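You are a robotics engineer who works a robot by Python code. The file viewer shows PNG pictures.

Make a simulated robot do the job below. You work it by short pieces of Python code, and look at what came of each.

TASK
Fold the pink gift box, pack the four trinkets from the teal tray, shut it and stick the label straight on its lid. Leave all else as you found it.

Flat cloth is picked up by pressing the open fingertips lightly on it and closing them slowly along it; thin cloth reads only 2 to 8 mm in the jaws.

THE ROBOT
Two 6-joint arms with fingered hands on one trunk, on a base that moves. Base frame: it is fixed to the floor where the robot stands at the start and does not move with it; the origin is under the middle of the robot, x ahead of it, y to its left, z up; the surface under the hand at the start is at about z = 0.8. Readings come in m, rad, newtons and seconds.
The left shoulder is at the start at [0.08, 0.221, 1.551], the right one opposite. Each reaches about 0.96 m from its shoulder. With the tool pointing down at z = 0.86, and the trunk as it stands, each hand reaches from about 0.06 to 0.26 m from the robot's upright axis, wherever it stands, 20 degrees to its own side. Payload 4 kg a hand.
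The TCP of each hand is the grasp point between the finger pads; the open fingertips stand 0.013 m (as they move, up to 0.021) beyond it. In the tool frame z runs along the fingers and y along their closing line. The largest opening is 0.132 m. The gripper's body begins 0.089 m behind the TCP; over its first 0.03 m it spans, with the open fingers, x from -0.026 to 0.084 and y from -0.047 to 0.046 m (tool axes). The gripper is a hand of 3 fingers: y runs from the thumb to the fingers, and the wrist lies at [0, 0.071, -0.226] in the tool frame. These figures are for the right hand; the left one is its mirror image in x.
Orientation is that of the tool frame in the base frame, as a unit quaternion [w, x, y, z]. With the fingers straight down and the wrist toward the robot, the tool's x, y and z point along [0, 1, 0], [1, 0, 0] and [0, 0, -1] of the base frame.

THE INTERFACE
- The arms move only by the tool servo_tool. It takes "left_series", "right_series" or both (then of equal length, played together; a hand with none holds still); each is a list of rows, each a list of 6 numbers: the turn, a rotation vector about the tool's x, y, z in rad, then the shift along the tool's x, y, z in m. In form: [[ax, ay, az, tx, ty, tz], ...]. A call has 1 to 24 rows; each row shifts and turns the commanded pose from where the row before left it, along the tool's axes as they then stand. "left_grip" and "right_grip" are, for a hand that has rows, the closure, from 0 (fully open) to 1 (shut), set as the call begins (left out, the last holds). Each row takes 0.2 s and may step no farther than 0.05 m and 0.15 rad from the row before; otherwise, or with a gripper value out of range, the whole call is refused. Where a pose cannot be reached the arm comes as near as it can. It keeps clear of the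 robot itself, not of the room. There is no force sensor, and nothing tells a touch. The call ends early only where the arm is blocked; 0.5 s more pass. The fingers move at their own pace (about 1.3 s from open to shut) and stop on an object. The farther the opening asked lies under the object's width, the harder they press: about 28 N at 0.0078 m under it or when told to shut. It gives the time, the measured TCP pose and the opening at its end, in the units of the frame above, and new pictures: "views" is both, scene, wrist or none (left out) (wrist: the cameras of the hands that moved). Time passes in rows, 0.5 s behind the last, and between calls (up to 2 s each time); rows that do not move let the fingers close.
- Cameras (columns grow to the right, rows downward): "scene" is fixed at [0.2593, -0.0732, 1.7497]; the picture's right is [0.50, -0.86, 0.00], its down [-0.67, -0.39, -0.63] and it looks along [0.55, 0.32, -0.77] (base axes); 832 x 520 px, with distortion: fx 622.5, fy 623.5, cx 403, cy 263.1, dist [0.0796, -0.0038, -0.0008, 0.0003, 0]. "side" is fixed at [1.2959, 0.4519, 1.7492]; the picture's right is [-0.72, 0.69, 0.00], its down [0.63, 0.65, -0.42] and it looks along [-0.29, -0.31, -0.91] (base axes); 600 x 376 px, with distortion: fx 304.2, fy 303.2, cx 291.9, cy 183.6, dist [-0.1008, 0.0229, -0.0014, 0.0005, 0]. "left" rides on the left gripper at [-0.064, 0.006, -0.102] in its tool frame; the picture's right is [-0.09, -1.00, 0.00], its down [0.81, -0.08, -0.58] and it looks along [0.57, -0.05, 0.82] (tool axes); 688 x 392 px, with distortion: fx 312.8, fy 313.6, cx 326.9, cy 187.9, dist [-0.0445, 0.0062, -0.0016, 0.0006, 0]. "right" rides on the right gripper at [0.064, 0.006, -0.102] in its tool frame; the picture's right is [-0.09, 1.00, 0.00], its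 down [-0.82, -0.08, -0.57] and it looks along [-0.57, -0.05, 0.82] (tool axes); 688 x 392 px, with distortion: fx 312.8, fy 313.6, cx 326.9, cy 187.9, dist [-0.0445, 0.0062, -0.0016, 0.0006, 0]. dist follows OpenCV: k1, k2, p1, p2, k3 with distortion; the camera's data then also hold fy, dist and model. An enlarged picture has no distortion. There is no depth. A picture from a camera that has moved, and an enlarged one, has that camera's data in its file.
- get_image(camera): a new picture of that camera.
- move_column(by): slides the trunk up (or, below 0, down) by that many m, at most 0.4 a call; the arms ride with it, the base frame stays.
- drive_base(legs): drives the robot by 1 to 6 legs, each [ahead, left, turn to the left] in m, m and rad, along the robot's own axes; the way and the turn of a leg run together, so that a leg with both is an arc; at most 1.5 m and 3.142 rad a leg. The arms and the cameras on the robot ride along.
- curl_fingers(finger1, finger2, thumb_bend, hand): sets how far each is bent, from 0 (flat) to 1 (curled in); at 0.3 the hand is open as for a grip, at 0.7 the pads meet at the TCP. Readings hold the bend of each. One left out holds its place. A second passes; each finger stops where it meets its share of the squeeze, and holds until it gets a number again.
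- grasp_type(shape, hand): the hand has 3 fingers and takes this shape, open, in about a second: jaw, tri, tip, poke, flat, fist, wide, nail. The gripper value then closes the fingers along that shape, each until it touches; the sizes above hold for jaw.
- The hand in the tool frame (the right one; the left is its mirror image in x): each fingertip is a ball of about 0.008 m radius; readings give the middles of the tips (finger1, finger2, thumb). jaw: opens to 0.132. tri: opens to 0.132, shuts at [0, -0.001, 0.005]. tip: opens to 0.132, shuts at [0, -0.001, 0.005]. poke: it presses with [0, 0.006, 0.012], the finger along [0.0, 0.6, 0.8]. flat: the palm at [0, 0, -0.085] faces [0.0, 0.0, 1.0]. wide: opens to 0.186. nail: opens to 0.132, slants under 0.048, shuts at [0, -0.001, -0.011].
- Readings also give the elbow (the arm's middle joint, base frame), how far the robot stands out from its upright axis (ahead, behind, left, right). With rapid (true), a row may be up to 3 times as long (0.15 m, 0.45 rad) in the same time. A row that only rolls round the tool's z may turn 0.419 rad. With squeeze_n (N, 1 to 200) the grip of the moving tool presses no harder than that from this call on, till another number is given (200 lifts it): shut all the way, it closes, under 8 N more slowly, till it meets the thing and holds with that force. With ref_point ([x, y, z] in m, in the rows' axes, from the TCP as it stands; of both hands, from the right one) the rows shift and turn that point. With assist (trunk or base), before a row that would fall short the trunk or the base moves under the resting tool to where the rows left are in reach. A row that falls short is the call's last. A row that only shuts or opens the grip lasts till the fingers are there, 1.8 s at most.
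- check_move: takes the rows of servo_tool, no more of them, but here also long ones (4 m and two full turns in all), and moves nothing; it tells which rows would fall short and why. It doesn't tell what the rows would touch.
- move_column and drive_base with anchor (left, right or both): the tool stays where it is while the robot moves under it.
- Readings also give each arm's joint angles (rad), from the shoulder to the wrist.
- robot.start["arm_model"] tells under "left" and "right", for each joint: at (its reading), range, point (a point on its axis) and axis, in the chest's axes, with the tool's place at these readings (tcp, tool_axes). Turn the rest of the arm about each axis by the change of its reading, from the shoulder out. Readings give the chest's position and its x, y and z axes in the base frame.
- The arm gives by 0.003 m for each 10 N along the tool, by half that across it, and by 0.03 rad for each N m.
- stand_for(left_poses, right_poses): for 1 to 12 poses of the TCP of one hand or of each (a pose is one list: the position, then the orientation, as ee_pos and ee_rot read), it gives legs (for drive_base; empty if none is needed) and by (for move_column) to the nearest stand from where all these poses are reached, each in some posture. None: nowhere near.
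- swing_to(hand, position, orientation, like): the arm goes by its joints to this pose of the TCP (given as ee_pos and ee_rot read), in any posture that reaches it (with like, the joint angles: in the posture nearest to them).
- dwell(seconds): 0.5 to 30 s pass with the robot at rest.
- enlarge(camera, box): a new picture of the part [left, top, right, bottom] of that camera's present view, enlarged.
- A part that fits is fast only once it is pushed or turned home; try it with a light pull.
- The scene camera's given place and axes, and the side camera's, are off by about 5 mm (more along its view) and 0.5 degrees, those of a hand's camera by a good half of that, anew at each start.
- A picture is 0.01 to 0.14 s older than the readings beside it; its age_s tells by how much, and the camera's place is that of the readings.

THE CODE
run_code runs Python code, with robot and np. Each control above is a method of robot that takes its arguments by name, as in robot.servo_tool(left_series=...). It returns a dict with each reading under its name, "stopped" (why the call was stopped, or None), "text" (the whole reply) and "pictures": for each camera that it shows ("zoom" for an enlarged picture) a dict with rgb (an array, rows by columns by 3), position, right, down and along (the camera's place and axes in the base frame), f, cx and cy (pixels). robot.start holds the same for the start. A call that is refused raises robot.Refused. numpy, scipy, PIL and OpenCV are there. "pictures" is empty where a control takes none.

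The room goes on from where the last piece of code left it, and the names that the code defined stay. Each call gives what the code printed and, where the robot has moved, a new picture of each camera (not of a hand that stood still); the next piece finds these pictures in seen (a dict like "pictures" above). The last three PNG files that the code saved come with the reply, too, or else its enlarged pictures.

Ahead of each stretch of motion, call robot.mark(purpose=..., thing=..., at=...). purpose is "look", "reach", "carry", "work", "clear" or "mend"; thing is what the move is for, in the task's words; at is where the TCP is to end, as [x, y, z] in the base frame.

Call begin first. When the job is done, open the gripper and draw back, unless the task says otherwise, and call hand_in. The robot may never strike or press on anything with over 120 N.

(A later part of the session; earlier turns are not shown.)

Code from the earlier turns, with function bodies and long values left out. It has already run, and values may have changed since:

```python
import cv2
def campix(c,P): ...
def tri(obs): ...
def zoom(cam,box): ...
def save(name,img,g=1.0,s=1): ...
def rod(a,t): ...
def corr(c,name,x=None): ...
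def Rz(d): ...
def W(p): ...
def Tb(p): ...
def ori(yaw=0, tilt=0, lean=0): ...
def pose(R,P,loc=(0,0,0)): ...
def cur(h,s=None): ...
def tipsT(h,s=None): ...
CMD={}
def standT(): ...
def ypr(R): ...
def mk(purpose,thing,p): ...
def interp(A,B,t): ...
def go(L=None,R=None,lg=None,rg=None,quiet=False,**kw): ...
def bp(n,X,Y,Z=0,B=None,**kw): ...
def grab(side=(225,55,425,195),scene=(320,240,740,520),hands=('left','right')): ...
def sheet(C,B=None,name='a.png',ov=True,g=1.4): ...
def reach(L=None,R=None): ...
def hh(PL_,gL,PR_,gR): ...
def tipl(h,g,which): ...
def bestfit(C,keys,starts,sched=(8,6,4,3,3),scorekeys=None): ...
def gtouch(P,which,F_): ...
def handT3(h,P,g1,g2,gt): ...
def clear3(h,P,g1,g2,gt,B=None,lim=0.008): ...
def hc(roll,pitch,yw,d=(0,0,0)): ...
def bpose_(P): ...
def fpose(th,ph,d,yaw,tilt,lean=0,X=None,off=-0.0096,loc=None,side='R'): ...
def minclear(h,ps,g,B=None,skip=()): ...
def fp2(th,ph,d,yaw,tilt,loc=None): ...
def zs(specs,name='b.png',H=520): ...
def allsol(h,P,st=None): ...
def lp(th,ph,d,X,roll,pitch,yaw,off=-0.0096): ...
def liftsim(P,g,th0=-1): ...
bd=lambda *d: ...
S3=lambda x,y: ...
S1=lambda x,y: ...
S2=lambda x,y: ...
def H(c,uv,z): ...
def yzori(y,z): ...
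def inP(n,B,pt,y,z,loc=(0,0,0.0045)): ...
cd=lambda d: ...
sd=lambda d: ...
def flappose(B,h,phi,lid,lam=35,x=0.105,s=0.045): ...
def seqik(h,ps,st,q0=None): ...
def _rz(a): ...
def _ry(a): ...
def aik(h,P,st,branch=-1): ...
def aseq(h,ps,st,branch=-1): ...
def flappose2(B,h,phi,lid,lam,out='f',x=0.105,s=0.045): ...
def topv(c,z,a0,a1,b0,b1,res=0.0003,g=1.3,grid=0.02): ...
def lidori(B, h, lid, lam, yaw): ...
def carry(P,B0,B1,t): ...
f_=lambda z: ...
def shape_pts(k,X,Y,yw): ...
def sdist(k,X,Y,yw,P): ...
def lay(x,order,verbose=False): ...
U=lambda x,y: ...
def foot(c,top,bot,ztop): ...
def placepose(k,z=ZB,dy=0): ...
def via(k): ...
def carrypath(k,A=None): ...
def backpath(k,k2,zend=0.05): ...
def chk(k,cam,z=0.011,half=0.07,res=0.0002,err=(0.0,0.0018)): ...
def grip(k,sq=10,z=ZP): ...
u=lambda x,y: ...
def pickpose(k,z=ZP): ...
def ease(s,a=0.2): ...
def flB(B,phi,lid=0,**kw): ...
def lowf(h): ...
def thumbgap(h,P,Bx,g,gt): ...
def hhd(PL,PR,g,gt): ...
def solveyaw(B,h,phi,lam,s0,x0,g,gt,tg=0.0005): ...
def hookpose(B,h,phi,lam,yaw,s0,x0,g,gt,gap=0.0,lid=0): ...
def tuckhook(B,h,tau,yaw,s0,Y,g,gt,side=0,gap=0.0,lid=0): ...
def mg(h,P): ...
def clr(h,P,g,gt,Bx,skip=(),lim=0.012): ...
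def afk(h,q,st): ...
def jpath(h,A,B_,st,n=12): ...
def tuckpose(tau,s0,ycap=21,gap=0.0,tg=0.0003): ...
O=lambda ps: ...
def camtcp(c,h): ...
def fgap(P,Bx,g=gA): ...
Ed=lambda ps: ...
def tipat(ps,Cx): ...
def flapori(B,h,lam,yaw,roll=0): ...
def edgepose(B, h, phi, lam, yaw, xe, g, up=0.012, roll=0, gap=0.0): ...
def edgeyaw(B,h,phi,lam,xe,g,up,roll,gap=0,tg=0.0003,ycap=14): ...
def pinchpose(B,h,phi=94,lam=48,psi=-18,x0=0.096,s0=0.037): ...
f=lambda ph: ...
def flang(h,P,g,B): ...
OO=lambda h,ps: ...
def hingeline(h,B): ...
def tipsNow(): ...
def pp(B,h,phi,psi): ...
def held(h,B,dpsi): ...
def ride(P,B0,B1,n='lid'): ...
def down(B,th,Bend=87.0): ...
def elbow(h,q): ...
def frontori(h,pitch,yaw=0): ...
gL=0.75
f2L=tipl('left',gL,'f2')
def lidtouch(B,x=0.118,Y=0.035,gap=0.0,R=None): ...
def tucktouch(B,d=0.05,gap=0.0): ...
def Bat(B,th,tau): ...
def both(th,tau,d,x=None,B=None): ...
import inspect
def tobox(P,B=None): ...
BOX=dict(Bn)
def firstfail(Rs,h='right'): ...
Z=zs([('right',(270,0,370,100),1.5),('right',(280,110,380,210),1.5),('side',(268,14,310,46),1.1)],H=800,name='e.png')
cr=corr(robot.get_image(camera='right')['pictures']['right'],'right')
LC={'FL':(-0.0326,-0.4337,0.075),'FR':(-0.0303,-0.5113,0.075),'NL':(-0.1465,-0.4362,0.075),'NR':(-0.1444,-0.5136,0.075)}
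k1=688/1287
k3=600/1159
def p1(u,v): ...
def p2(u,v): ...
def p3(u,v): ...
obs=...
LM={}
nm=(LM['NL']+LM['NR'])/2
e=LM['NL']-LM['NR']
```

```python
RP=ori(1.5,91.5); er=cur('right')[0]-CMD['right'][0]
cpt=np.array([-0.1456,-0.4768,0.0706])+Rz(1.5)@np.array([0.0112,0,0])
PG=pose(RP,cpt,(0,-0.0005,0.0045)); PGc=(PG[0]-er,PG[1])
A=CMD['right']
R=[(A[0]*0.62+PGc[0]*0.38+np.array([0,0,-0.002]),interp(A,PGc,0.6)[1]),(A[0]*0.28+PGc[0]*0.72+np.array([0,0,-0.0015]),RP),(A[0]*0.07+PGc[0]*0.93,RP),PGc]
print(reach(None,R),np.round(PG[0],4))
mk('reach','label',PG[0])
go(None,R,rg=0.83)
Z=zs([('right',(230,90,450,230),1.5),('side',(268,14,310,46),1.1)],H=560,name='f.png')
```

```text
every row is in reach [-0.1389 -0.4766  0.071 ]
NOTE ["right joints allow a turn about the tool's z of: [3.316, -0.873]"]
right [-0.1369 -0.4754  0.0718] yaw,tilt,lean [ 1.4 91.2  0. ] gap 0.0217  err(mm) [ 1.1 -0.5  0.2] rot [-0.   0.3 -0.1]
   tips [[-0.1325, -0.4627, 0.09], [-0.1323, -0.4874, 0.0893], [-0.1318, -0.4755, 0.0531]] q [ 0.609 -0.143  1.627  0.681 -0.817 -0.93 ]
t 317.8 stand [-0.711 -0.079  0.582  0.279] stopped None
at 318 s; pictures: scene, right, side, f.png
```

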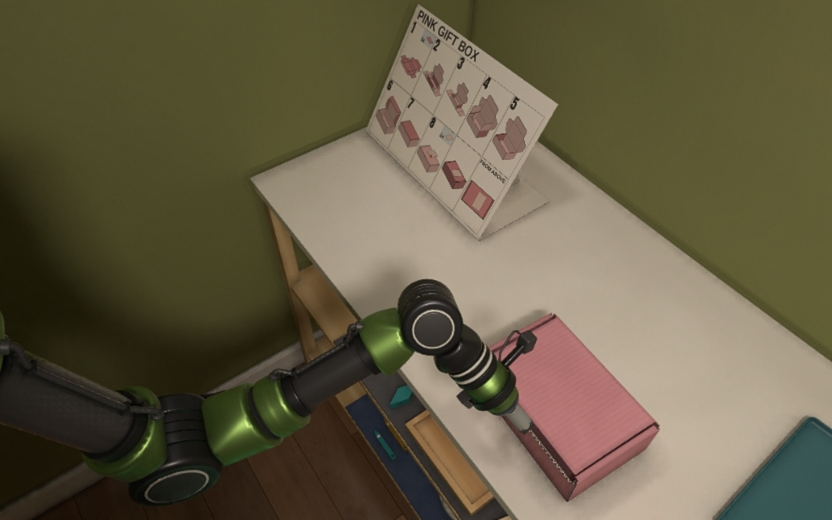

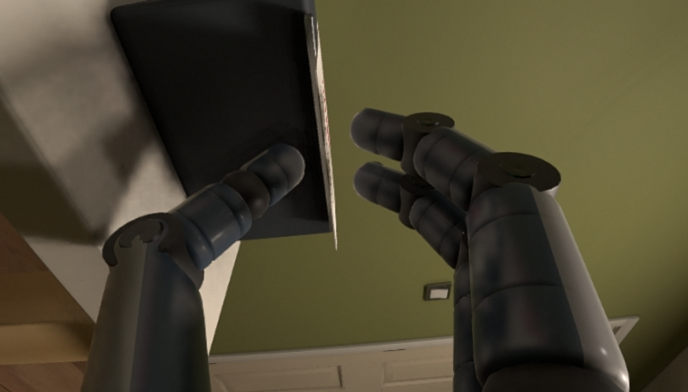

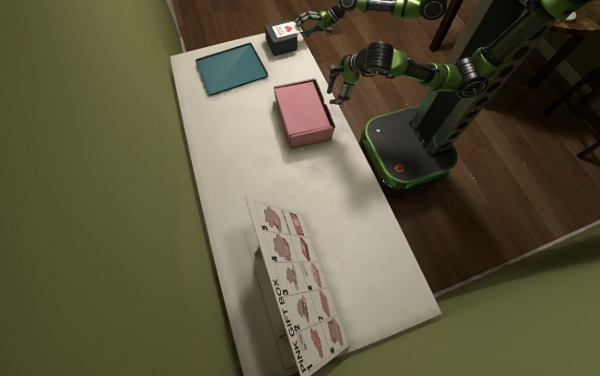

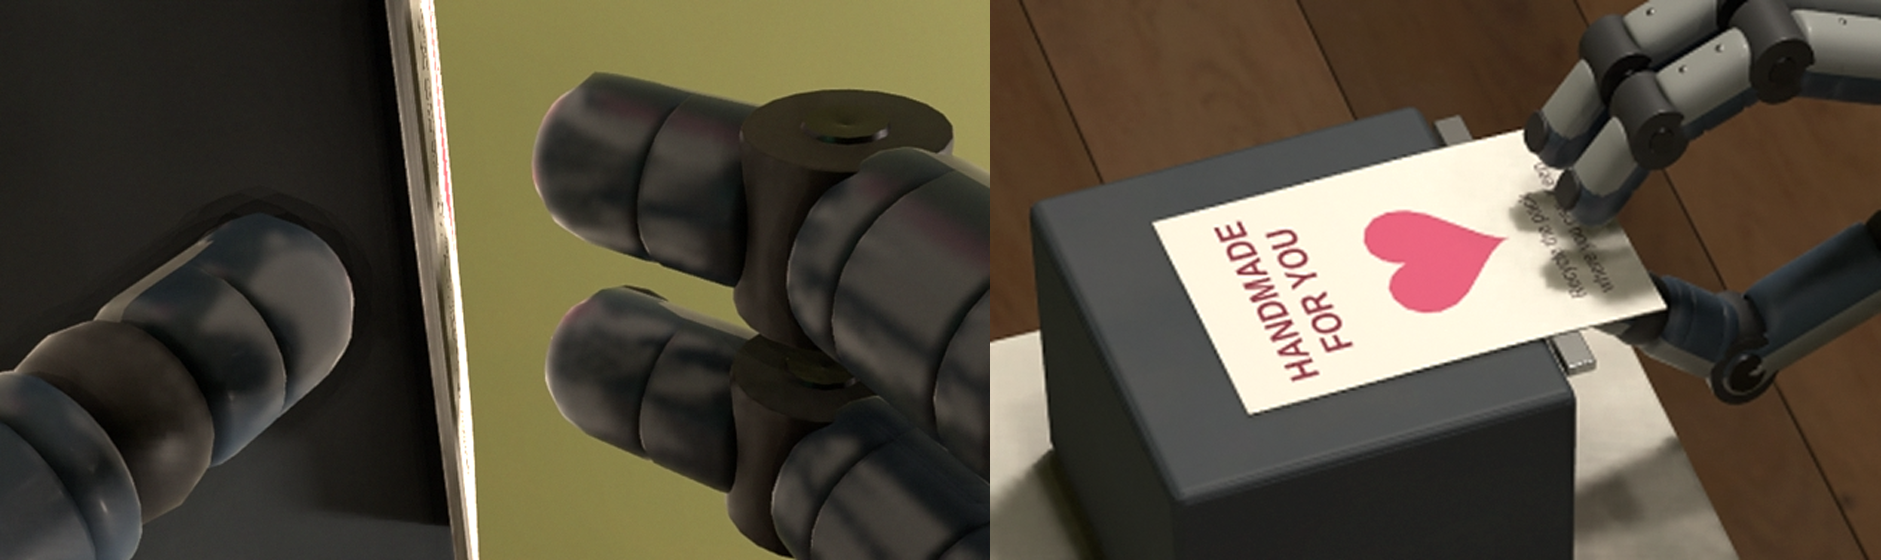

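```python
A=CMD['right']; P=(A[0]+np.array([-0.002,-0.001,-0.0007]),A[1])
go(None,[P,P,P],rg=1.0,squeeze_n=10)
print(np.round(tipsNow()['right'],4) if isinstance(tipsNow(),dict) else tipsNow())
Z=zs([('right',(230,90,450,230),1.5),('side',(268,14,310,46),1.1)],H=560,name='g.png')
```

```text
NOTE ["right joints allow a turn about the tool's z of: [3.316, -0.873]"]
right [-0.1407 -0.4758  0.0704] yaw,tilt,lean [ 1.4 91.3 -0.1] gap 0.0001  err(mm) [-0.7  0.2 -0.5] rot [-0.1  0.2 -0.1]
   tips [[-0.1354, -0.464, 0.0771], [-0.1349, -0.487, 0.0779], [-0.1353, -0.4763, 0.062]] q [ 0.614 -0.145  1.627  0.686 -0.819 -0.939]
t 319.0 stand [-0.711 -0.078  0.582  0.279] stopped None
[[-0.134  -0.4628  0.0777]
 [-0.1338 -0.487   0.0777]
 [-0.1357 -0.4758  0.0617]]
at 319 s; pictures: scene, right, side, g.png
```

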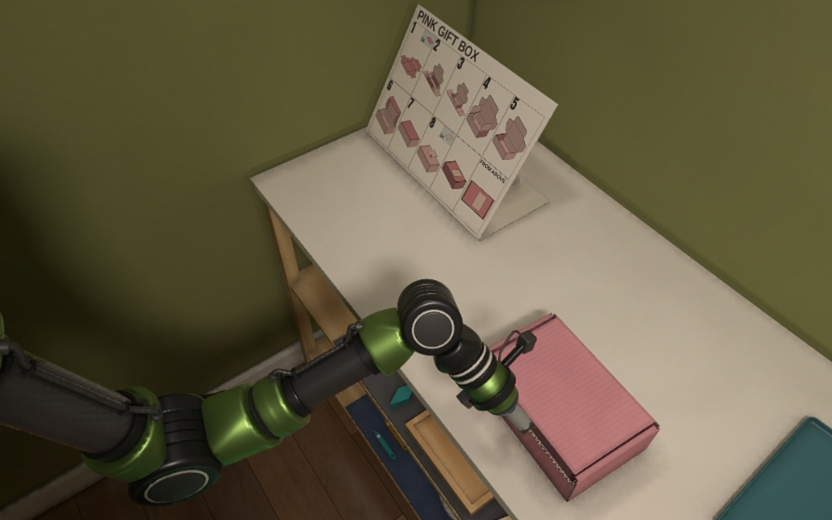

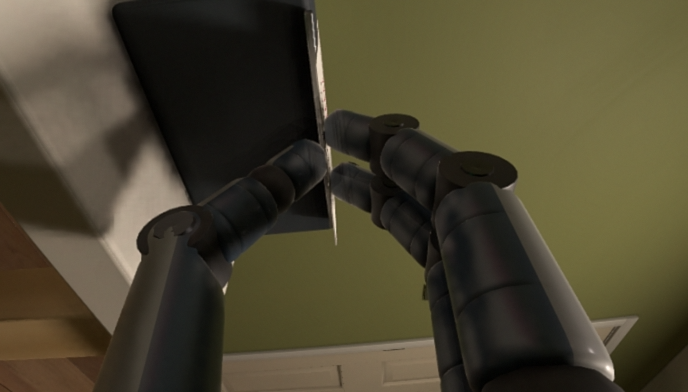

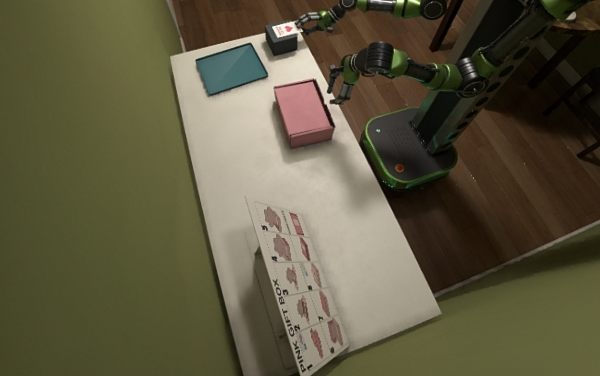

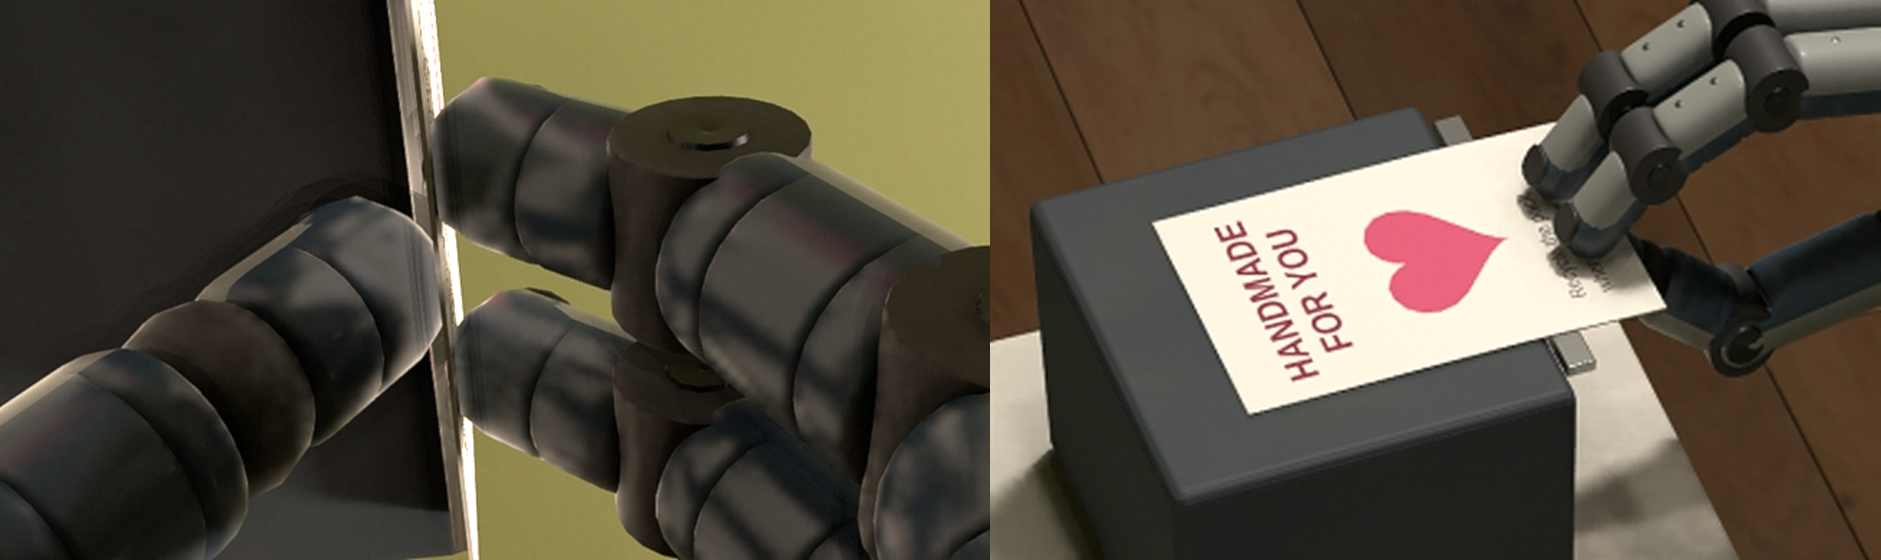

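```python
PG0=CMD['right']; PGm=cur('right')
far=np.array([-0.0312,-0.4738,0.071]); axl=Rz(1.5)@np.array([0,1.0,0])
def arc(deg,P0=PG0,c=far):
    Rr=rod(axl,np.radians(deg)); return (c+Rr@(P0[0]-c),Rr@P0[1])
R=[arc(d) for d in (1.5,3.5,6,9,12)]
print([np.round(p[0],4).tolist() for p in R],np.round(ypr(R[-1][1]),1),reach(None,R))
mk('work','label: peel it off the dispenser',R[-1][0])
go(None,R)
Z=zs([('right',(170,0,450,260),1.5),('side',(264,10,312,50),1.1)],H=560,name='h.png')
```

```text
[[-0.1399, -0.4759, 0.0737], [-0.1398, -0.4759, 0.0775], [-0.1394, -0.4759, 0.0823], [-0.1387, -0.4759, 0.0879], [-0.1376, -0.4759, 0.0935]] [ 1.5 79.5  0. ] every row is in reach
NOTE ["right joints allow a turn about the tool's z of: [3.665, -1.396]"]
right [-0.1377 -0.4754  0.0918] yaw,tilt,lean [ 1.5 79.5  0.3] gap 0.0001  err(mm) [-0.   0.4 -1.7] rot [0.3 0.  0. ]
   tips [[-0.1322, -0.4629, 0.0974], [-0.1311, -0.4873, 0.0968], [-0.1358, -0.4752, 0.0842]] q [ 0.579 -0.115  1.792  0.414 -1.117 -0.672]
t 320.6 stand [-0.71  -0.078  0.582  0.279] stopped None
at 321 s; pictures: scene, right, side, h.png
```

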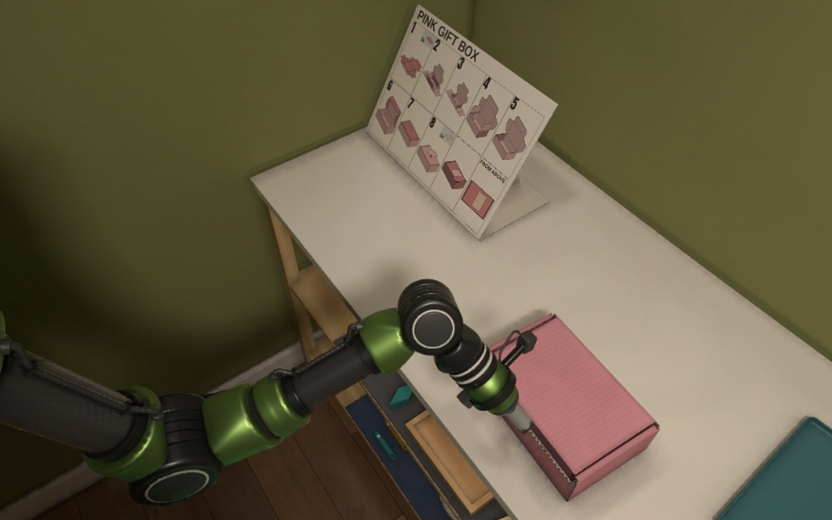

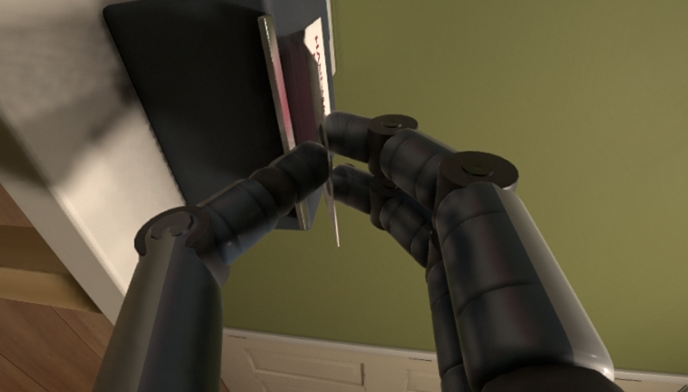

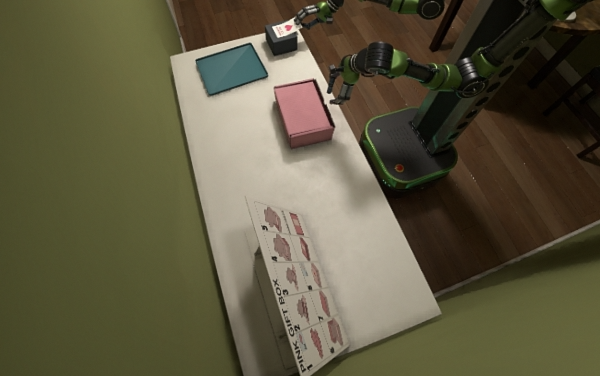

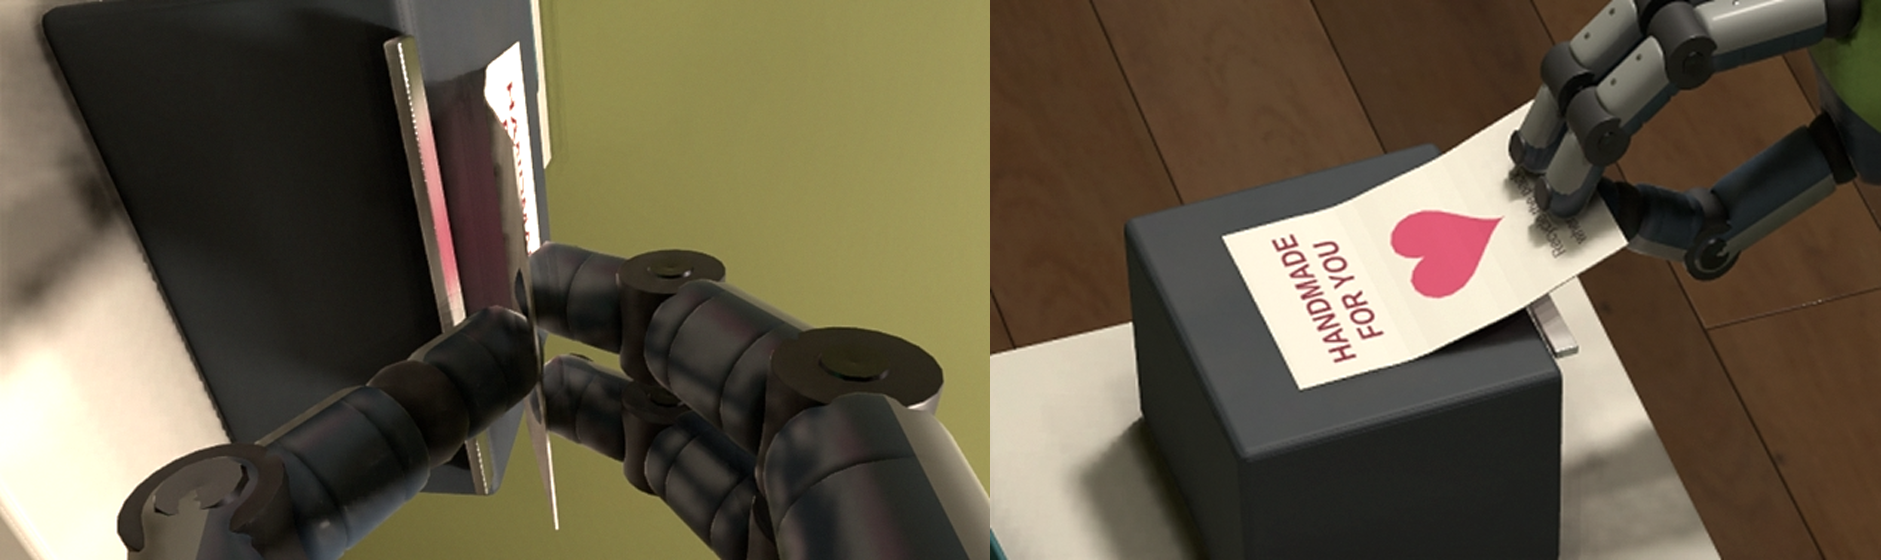

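```python
R=[arc(d) for d in (15,18.5,22)]
last=R[-1]
R+=[(last[0]+np.array([0.002,0,0.007]),last[1]),(last[0]+np.array([0.004,0,0.014]),last[1])]
print([np.round(p[0],4).tolist() for p in R],np.round(ypr(R[-1][1]),1),reach(None,R))
mk('work','label: peel it off the dispenser',R[-1][0])
go(None,R)
Z=zs([('right',(150,0,450,280),1.5),('side',(262,2,314,50),1.1)],H=560,name='i.png')
```

```text
[[-0.1363, -0.4758, 0.099], [-0.1344, -0.4758, 0.1054], [-0.1321, -0.4757, 0.1116], [-0.1301, -0.4757, 0.1186], [-0.1281, -0.4757, 0.1256]] [ 1.5 69.5  0. ] every row is in reach
NOTE ["right joints allow a turn about the tool's z of: [3.84, -1.92]"]
right [-0.1271 -0.4752  0.1245] yaw,tilt,lean [ 1.5 69.6 -0. ] gap 0.0001  err(mm) [ 1.   0.5 -1.1] rot [-0.  -0.1 -0. ]
   tips [[-0.1207, -0.4626, 0.1289], [-0.1198, -0.487, 0.1284], [-0.1266, -0.475, 0.1167]] q [ 0.531 -0.03   1.901  0.262 -1.424 -0.529]
t 322.0 stand [-0.71  -0.079  0.582  0.279] stopped None
at 322 s; pictures: scene, right, side, i.png
```

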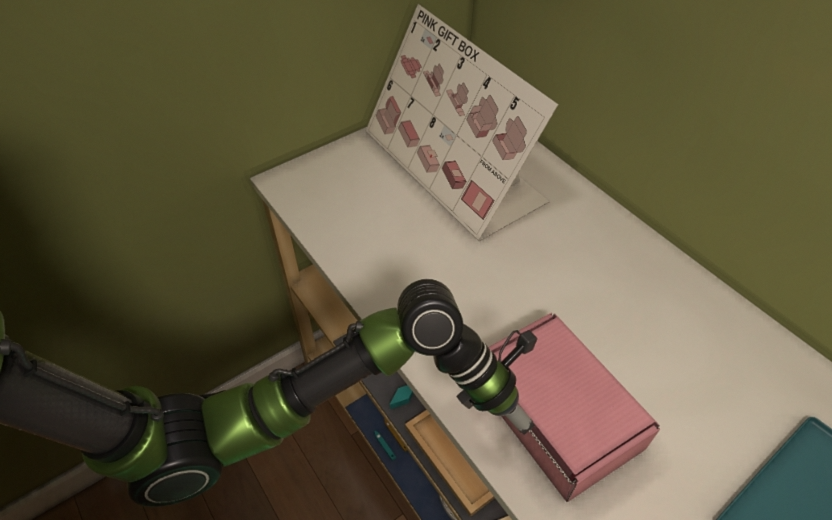

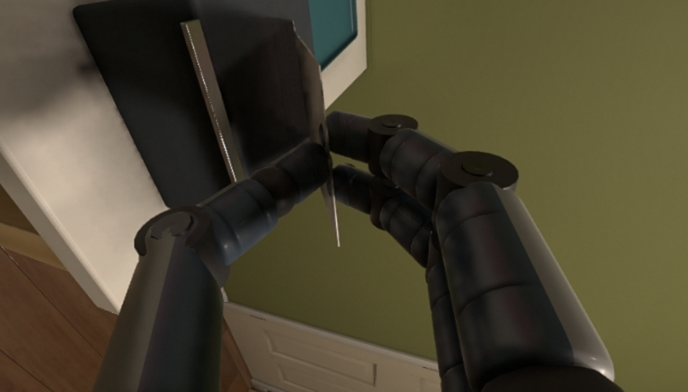

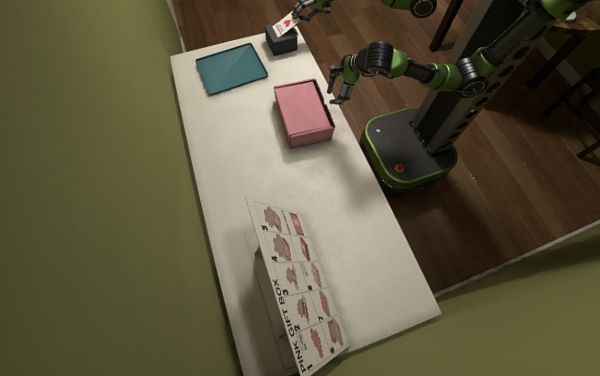

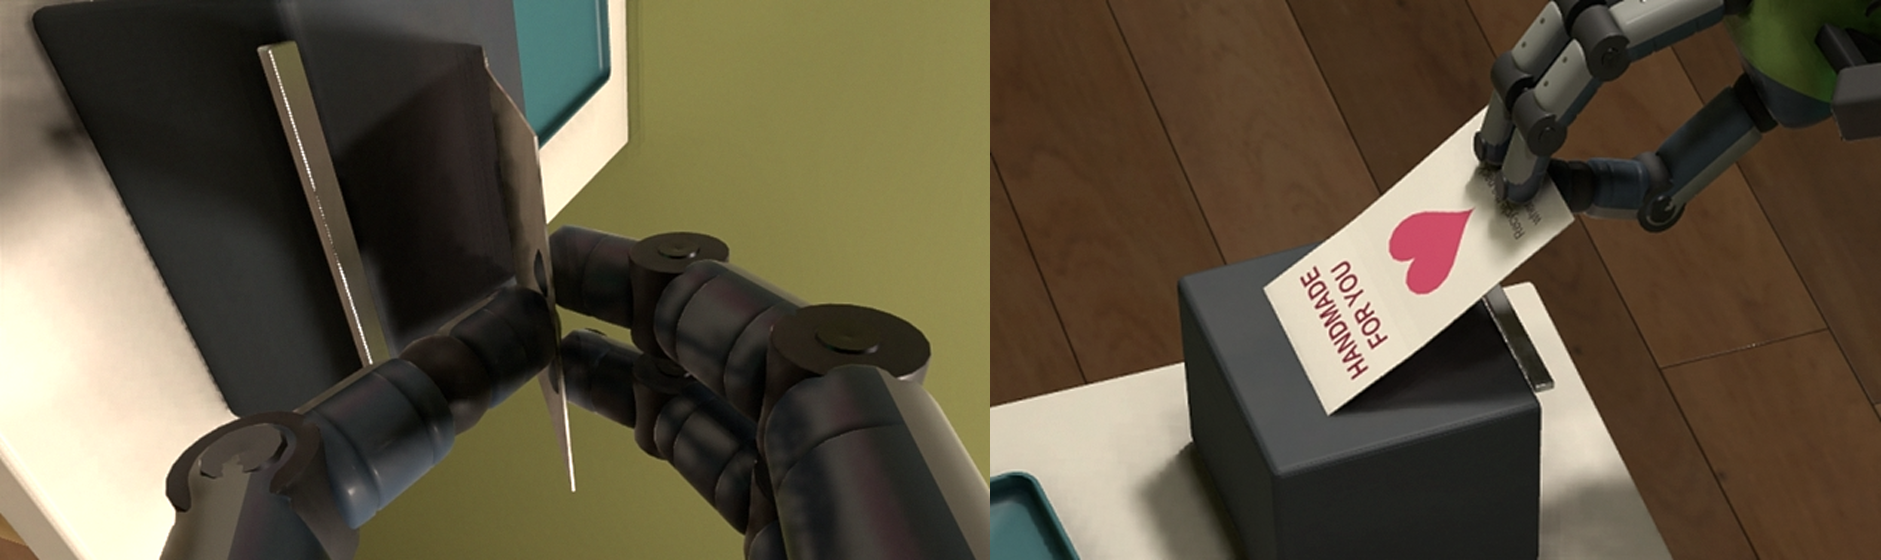

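```python
A=CMD['right']
R=[(A[0]+np.array([da,0,dz]),ori(1.5,t)) for da,dz,t in ((0.003,0.008,70),(0.007,0.019,72),(0.012,0.032,76),(0.016,0.046,80))]
print(reach(None,R))
mk('carry','label',R[-1][0])
go(None,R)
Z=zs([('right',(100,0,500,340),1.6),('side',(258,0,318,52),1.1)],H=560,name='j.png')
```

```text
every row is in reach
NOTE ["right joints allow a turn about the tool's z of: [3.665, -1.745]"]
right [-0.1109 -0.4752  0.1707] yaw,tilt,lean [ 1.6 79.8  0.2] gap 0.0001  err(mm) [ 1.2  0.6 -0.9] rot [0.2 0.2 0.1]
   tips [[-0.1055, -0.4626, 0.1763], [-0.1044, -0.487, 0.1757], [-0.109, -0.4749, 0.1631]] q [ 0.541 -0.038  1.941  0.363 -1.302 -0.548]
t 324.1 stand [-0.71  -0.079  0.582  0.279] stopped None
at 324 s; pictures: scene, right, side, j.png
```

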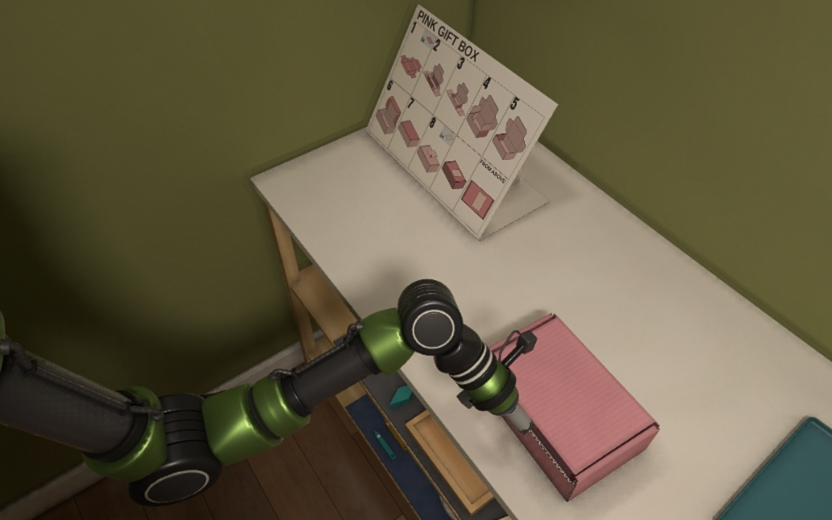

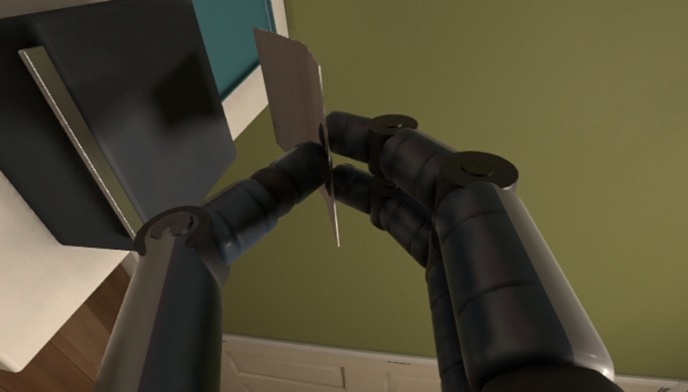

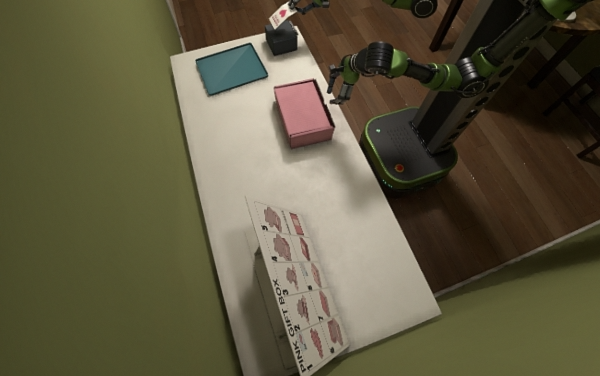

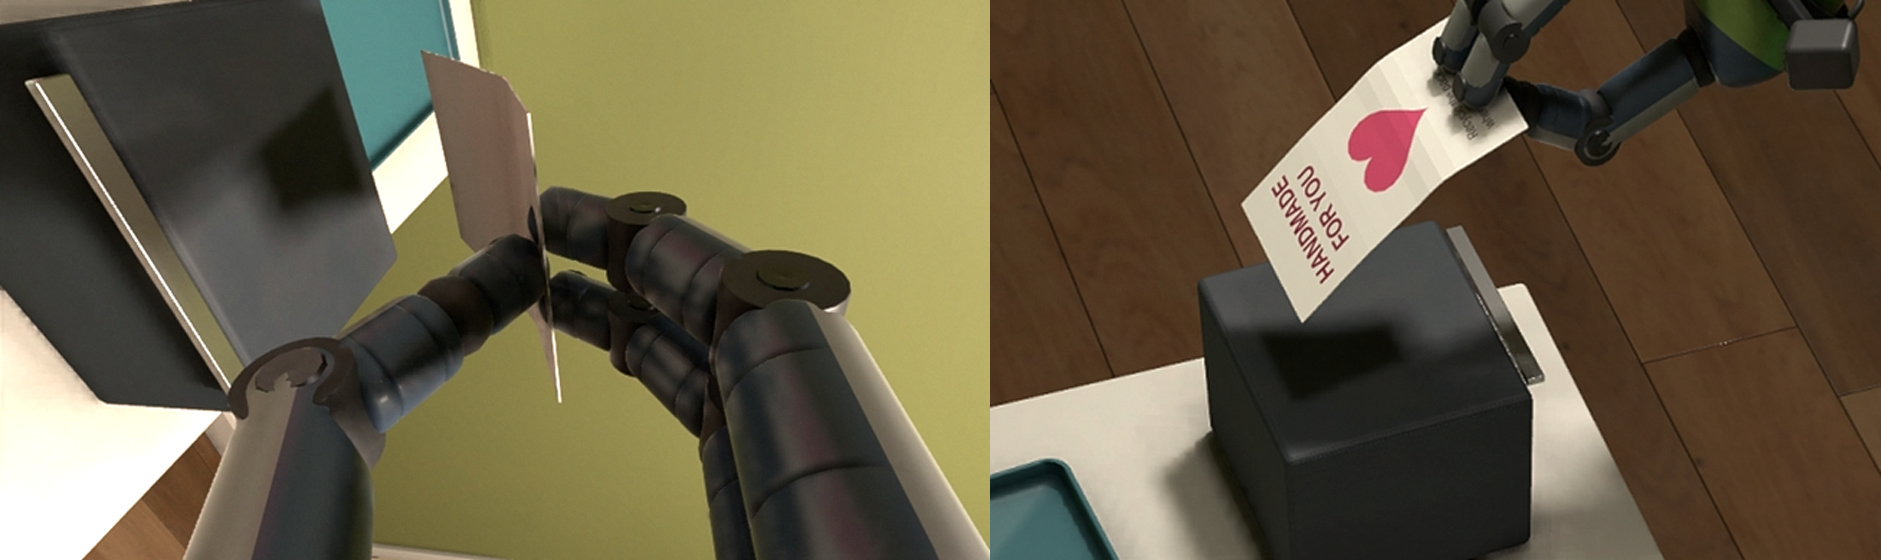

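```python
ka=688/990; kb=600/891
pa=lambda u,v:np.array([u*ka-0.15,v*ka-0.15]); pb=lambda u,v:np.array([(u-990)*kb-0.15,v*kb-0.15+0.72*Z[1]['f']/304.2])
obs={'FL':[(Z[0],pa(422,51)),(Z[1],pb(1302,322))],'FR':[(Z[0],pa(461,237)),(Z[1],pb(1241,205))],'NL':[(Z[0],pa(529,113)),(Z[1],pb(1528,128))]}
Pc=cur('right'); LH={}
for k,o in obs.items():
    p,res=tri(o); p=Tb(p); LH[k]=(p-Pc[0])@Pc[1]; print(k,np.round(p,4),'in hand',np.round(LH[k],4),res)
C=grab(side=(255,65,355,160),scene=(460,300,680,510),hands=('left',))
Bn=bestfit(C,['x','y','yaw','B','F','lid'],[{k:BOX[k] for k in ['x','y','yaw','B','F','lid','tuck','flL','flR']}])
sheet(C,Bn,name='k.png')
cz=corr(zoom('scene',(445,165,510,230)),'scene'); save('l.png',cz['rgb'],1.6,1.5)
```

```text
FL [-0.0212 -0.4331  0.1151] in hand [ 0.0393 -0.0388  0.0992] [array([0.2, 0.2]), array([0.1, 0.2])]
FR [-0.0185 -0.5095  0.1145] in hand [-0.0371 -0.0391  0.0998] [array([-0., -0.]), array([-0. , -0.1])]
NL [-0.1175 -0.4358  0.174 ] in hand [ 0.0395  0.0021 -0.006 ] [array([0.2, 0.1]), array([0. , 0.1])]
{'x': -0.0086, 'y': -0.0541, 'yaw': -3.6, 'B': 86.8, 'F': 85.6, 'lid': 94.2} n [705, 602, 376] med 0.77
at 324 s; pictures: k.png, l.png
```

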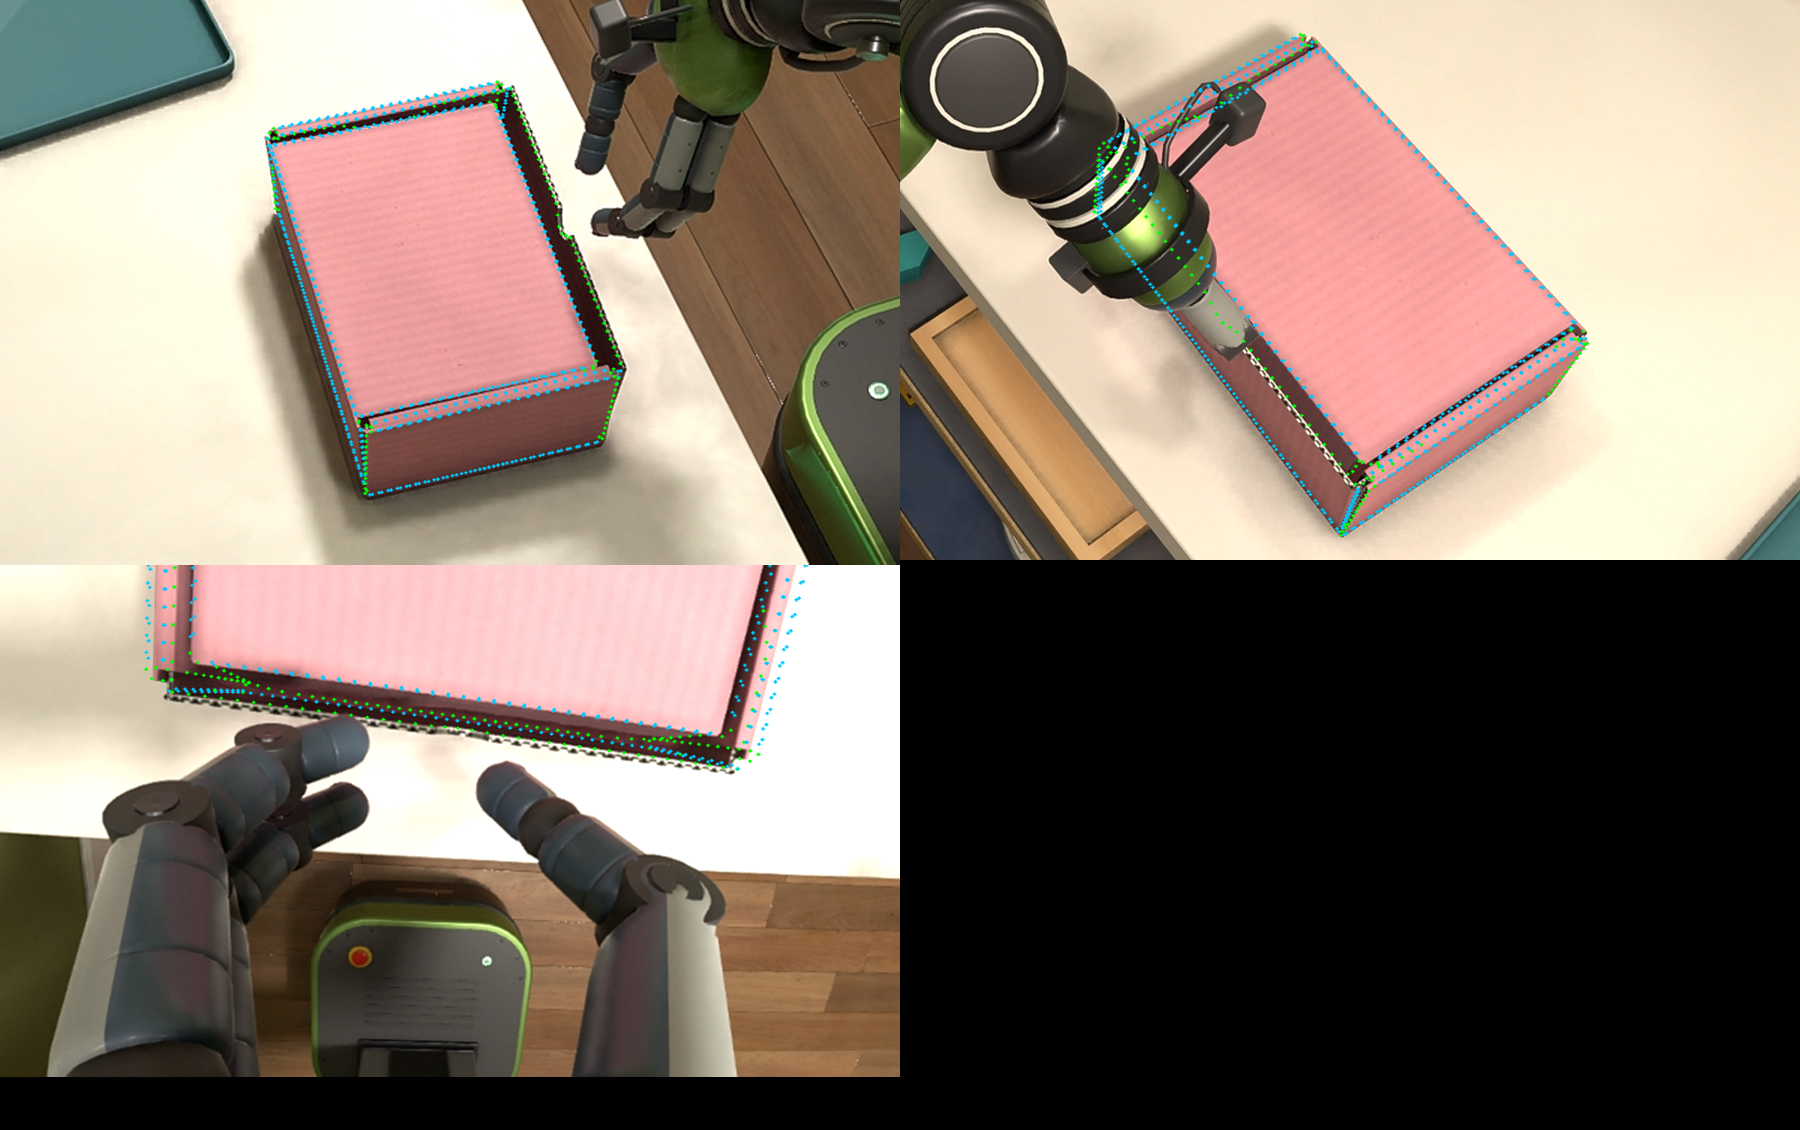

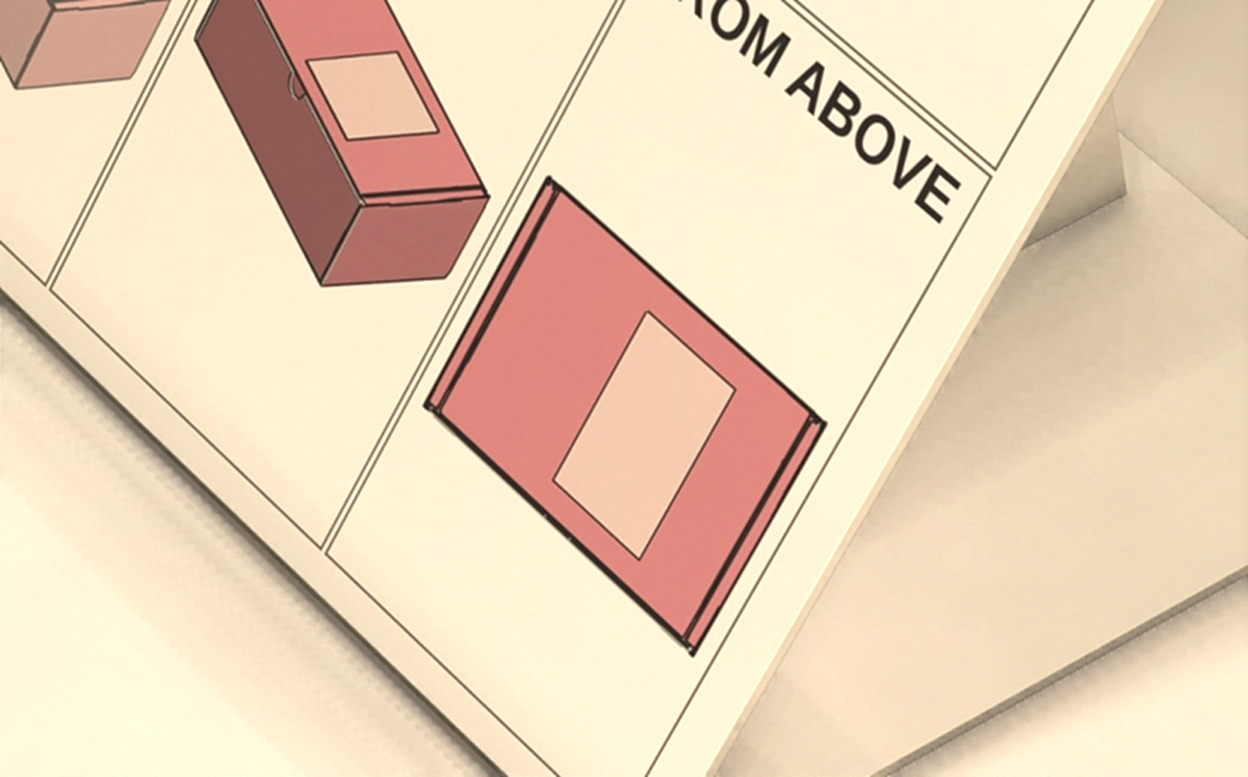

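```python
Hm=cv2.getPerspectiveTransform(np.float32([(549,176),(827,423),(693,656),(424,405)]),np.float32([(0.078,0.119),(0.078,-0.119),(-0.078,-0.119),(-0.078,0.119)]))
lc=cv2.perspectiveTransform(np.float32([[(648,311),(736,390),(640,560),(553,481)]]),Hm)[0]; print(np.round(lc,4).tolist(),lc.mean(0))
BOX=dict(Bn); st=standT()
YL=-0.0205; XF=0.227-0.0572
def lidp(X,Y=YL,h=0.0,B=None): return bp('lid',X,Y,-0.0022-h,B or BOX)
print('lid far/near',np.round(lidp(XF),4),np.round(lidp(XF+0.1144),4),'hinge',np.round(lidp(0.152),4),'front',np.round(lidp(0.302),4))
farH=np.array([0.0011,-0.039,0.0995])
def Rplace(h): return pose(ori(BOX['yaw']-0.2,80),lidp(XF,YL,h),farH)
def Rlay(el,tilt,r=0.1068):
    return (lidp(XF)+Rz(BOX['yaw'])@np.array([-r*cd(el),-0.0011,r*sd(el)]),ori(BOX['yaw']-0.2,tilt))
print(np.round(Rplace(0)[0],4),np.round(Rlay(31.4,80)[0],4))
for el,t in((22,78),(17,76),(15,74),(14,70)):
    P=Rlay(el,t); print(el,t,np.round(P[0],4),minclear('right',[P],1.0),minclear('right',[P],0.93),round(aik('right',P,st)[1],2))
thL=tipl('left',gL,'th'); print(f2L,thL)
def Lori(pitch):
    R0=frontori('left',pitch); v=R0@(f2L-thL); v/=np.linalg.norm(v); y=Rz(BOX['yaw'])@np.array([0,1.0,0]); ax=np.cross(v,y)
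    return rod(ax/np.linalg.norm(ax),np.arcsin(np.linalg.norm(ax)))@R0
def Lpose(X,h,pitch=72): return pose(Lori(pitch),lidp(X,YL,0.008+h),(f2L+thL)/2)
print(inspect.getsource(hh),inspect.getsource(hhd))
for pitch in (76,72,68):
    print(pitch,np.round(ypr(Lori(pitch)),1),[round(aik('left',Lpose(X,h,pitch),st)[1],2) for X,h in((XF+0.006,0.06),(XF+0.006,0),(XF+0.11,0))],minclear('left',[Lpose(XF+0.05,0.0,pitch)],gL))
```

```text
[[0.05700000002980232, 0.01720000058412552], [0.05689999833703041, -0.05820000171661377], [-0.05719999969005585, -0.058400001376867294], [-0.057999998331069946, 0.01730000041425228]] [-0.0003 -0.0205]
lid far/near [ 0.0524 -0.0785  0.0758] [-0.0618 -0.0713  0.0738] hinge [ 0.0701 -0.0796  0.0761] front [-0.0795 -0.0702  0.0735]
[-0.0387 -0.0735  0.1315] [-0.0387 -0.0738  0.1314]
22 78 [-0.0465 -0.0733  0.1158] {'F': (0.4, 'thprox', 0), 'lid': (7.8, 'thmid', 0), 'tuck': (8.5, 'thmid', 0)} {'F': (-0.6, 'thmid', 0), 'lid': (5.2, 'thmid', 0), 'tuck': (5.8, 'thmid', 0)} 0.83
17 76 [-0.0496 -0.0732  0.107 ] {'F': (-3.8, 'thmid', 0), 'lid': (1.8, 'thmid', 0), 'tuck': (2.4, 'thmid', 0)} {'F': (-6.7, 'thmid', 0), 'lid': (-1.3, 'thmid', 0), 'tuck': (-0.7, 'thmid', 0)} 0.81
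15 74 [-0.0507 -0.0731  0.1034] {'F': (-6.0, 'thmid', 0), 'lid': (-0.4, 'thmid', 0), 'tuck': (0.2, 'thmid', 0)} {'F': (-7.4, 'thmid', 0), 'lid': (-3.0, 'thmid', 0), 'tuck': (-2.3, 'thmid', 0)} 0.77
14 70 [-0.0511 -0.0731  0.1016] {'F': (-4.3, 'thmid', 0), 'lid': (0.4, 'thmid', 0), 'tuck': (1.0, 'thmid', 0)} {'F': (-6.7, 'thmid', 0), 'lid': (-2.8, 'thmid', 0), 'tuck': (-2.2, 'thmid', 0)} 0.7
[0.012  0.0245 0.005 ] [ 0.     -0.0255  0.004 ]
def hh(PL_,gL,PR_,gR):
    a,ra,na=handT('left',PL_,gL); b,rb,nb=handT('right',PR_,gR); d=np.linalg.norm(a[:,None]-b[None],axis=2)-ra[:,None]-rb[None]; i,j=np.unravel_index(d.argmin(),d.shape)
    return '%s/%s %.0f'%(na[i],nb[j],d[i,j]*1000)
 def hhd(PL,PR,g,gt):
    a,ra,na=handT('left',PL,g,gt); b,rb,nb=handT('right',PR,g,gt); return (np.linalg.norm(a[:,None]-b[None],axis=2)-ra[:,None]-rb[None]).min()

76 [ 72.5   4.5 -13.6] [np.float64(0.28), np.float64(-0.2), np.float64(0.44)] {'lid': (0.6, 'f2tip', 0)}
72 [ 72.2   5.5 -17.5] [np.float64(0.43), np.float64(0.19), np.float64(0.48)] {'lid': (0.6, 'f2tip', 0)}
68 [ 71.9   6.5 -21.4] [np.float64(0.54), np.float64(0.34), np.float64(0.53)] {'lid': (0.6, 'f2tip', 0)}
at 324 s; pictures: none, as the robot has not moved
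```

```python
from scipy.optimize import minimize,brentq
Ls=np.r_[0.0135,np.full(9,0.0101)]; 
def shape(phi0,K,h=None):
    def pts(ph):
        ph=np.r_[phi0,ph]; return np.cumsum(Ls*np.cos(ph)),-np.cumsum(Ls*np.sin(ph)),ph
    def E(ph):
        x,z,p=pts(ph); zm=(z+np.r_[0,z[:-1]])/2
        e=0.5*K*np.sum(np.diff(p)**2)+np.sum(zm*Ls)*1e4
        if h is not None: e+=1e7*np.sum(np.minimum(z+h,0)**2)
        return e
    r=minimize(E,np.full(9,phi0),method='BFGS'); return pts(r.x)
phi=lambda tilt:np.radians(90-tilt+7.4)
want=np.array([0.0995-0.0045,-0.0385]); wz=-(want[0]*sd(10.2))+want[1]*cd(10.2); wx=want[0]*cd(10.2)+want[1]*sd(10.2)
K=brentq(lambda K:shape(phi(79.8),K)[1][-1]-wz,10,2000); x,z,p=shape(phi(79.8),K); print(K,x[-1],wx,z[-1],wz,np.degrees(p).round(0))
pin=np.array([0.0011,-0.0005,0.0045])
def Rlay(h,tilt):
    x,z,p=shape(phi(tilt),K,h)
    return pose(ori(BOX['yaw']-0.2,tilt),lidp(XF)+Rz(BOX['yaw'])@np.array([-x[-1],0,h]),pin),np.degrees(p).round(0),x[-1]
for h,t in((0.055,80),(0.048,75),(0.042,70),(0.036,65),(0.032,60),(0.028,60),(0.028,55)):
    P,p,xe=Rlay(h,t); print(h,t,np.round(P[0],4),round(xe,4),p[[0,3,5,7,9]],minclear('right',[P],1.0),minclear('right',[P],0.92),round(aik('right',P,st)[1],2),hh(Lpose(XF+0.008,0,70),gL,P,1.0),hh(Lpose(XF+0.03,0,70),gL,P,1.0))
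```

```text
332.7595922302798 0.08797321667247407 0.08668082025477403 -0.05471458063387523 -0.05471458123717622 [18. 24. 28. 32. 34. 36. 37. 38. 38. 38.]
0.055 80 [-0.04   -0.0737  0.132 ] 0.0881 [17. 32. 36. 38. 38.] {'F': (13.5, 'thprox', 0), 'lid': (18.3, 'thprox', 0), 'tuck': (18.9, 'thprox', 0)} {'F': (10.6, 'thprox', 0), 'lid': (16.5, 'thprox', 0), 'tuck': (17.2, 'thprox', 0)} 0.83 box/f1mid 24 box/f1mid 10
0.048 75 [-0.0443 -0.0735  0.1254] 0.0926 [22. 29. 29. 29. 28.] {'F': (11.9, 'thprox', 0), 'lid': (18.8, 'thmid', 0), 'tuck': (19.4, 'thmid', 0)} {'F': (10.0, 'thprox', 0), 'lid': (16.1, 'thmid', 0), 'tuck': (16.7, 'thmid', 0)} 0.74 box/f1mid 29 box/f1prox 13
0.042 70 [-0.0469 -0.0733  0.1198] 0.0954 [27. 26. 23. 20. 19.] {'F': (12.5, 'thprox', 0), 'lid': (17.6, 'thmid', 0), 'tuck': (18.2, 'thmid', 0)} {'F': (10.3, 'thmid', 0), 'lid': (14.4, 'thmid', 0), 'tuck': (15.0, 'thmid', 0)} 0.65 box/f1mid 31 box/f1prox 14
0.036 65 [-0.0483 -0.0732  0.1141] 0.0969 [32. 24. 18. 13. 10.] {'F': (11.6, 'thmid', 0), 'lid': (15.3, 'thmid', 0), 'tuck': (15.9, 'thmid', 0)} {'F': (8.9, 'thmid', 0), 'lid': (11.8, 'thmid', 0), 'tuck': (12.4, 'thmid', 0)} 0.56 box/f1prox 31 box/f1prox 14
0.032 60 [-0.0482 -0.0732  0.1105] 0.097 [37. 23. 14.  7.  3.] {'F': (12.0, 'thmid', 0), 'lid': (14.1, 'thmid', 0), 'tuck': (15.0, 'thmid', 0)} {'F': (8.9, 'thmid', 0), 'lid': (10.4, 'thmid', 0), 'tuck': (11.5, 'thmid', 0)} 0.48 box/f1prox 28 box/f1prox 12
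0.028 60 [-0.049  -0.0732  0.1065] 0.0978 [37. 21. 11.  3.  0.] {'F': (7.9, 'thmid', 0), 'lid': (10.1, 'thmid', 0), 'tuck': (10.9, 'thmid', 0)} {'F': (4.9, 'thmid', 0), 'lid': (6.4, 'thmid', 0), 'tuck': (7.5, 'thmid', 0)} 0.49 box/f1prox 31 box/f1prox 16
0.028 55 [-0.0478 -0.0733  0.1068] 0.0969 [42. 20.  9.  2. -0.] {'F': (11.8, 'thmid', 0), 'lid': (12.5, 'thmid', 0), 'tuck': (13.8, 'thmid', 0)} {'F': (8.8, 'thmid', 0), 'lid': (9.1, 'thmid', 0), 'tuck': (10.0, 'thmid', 0)} 0.4 box/f1prox 25 box/f1prox 11
at 324 s; pictures: none, as the robot has not moved
```

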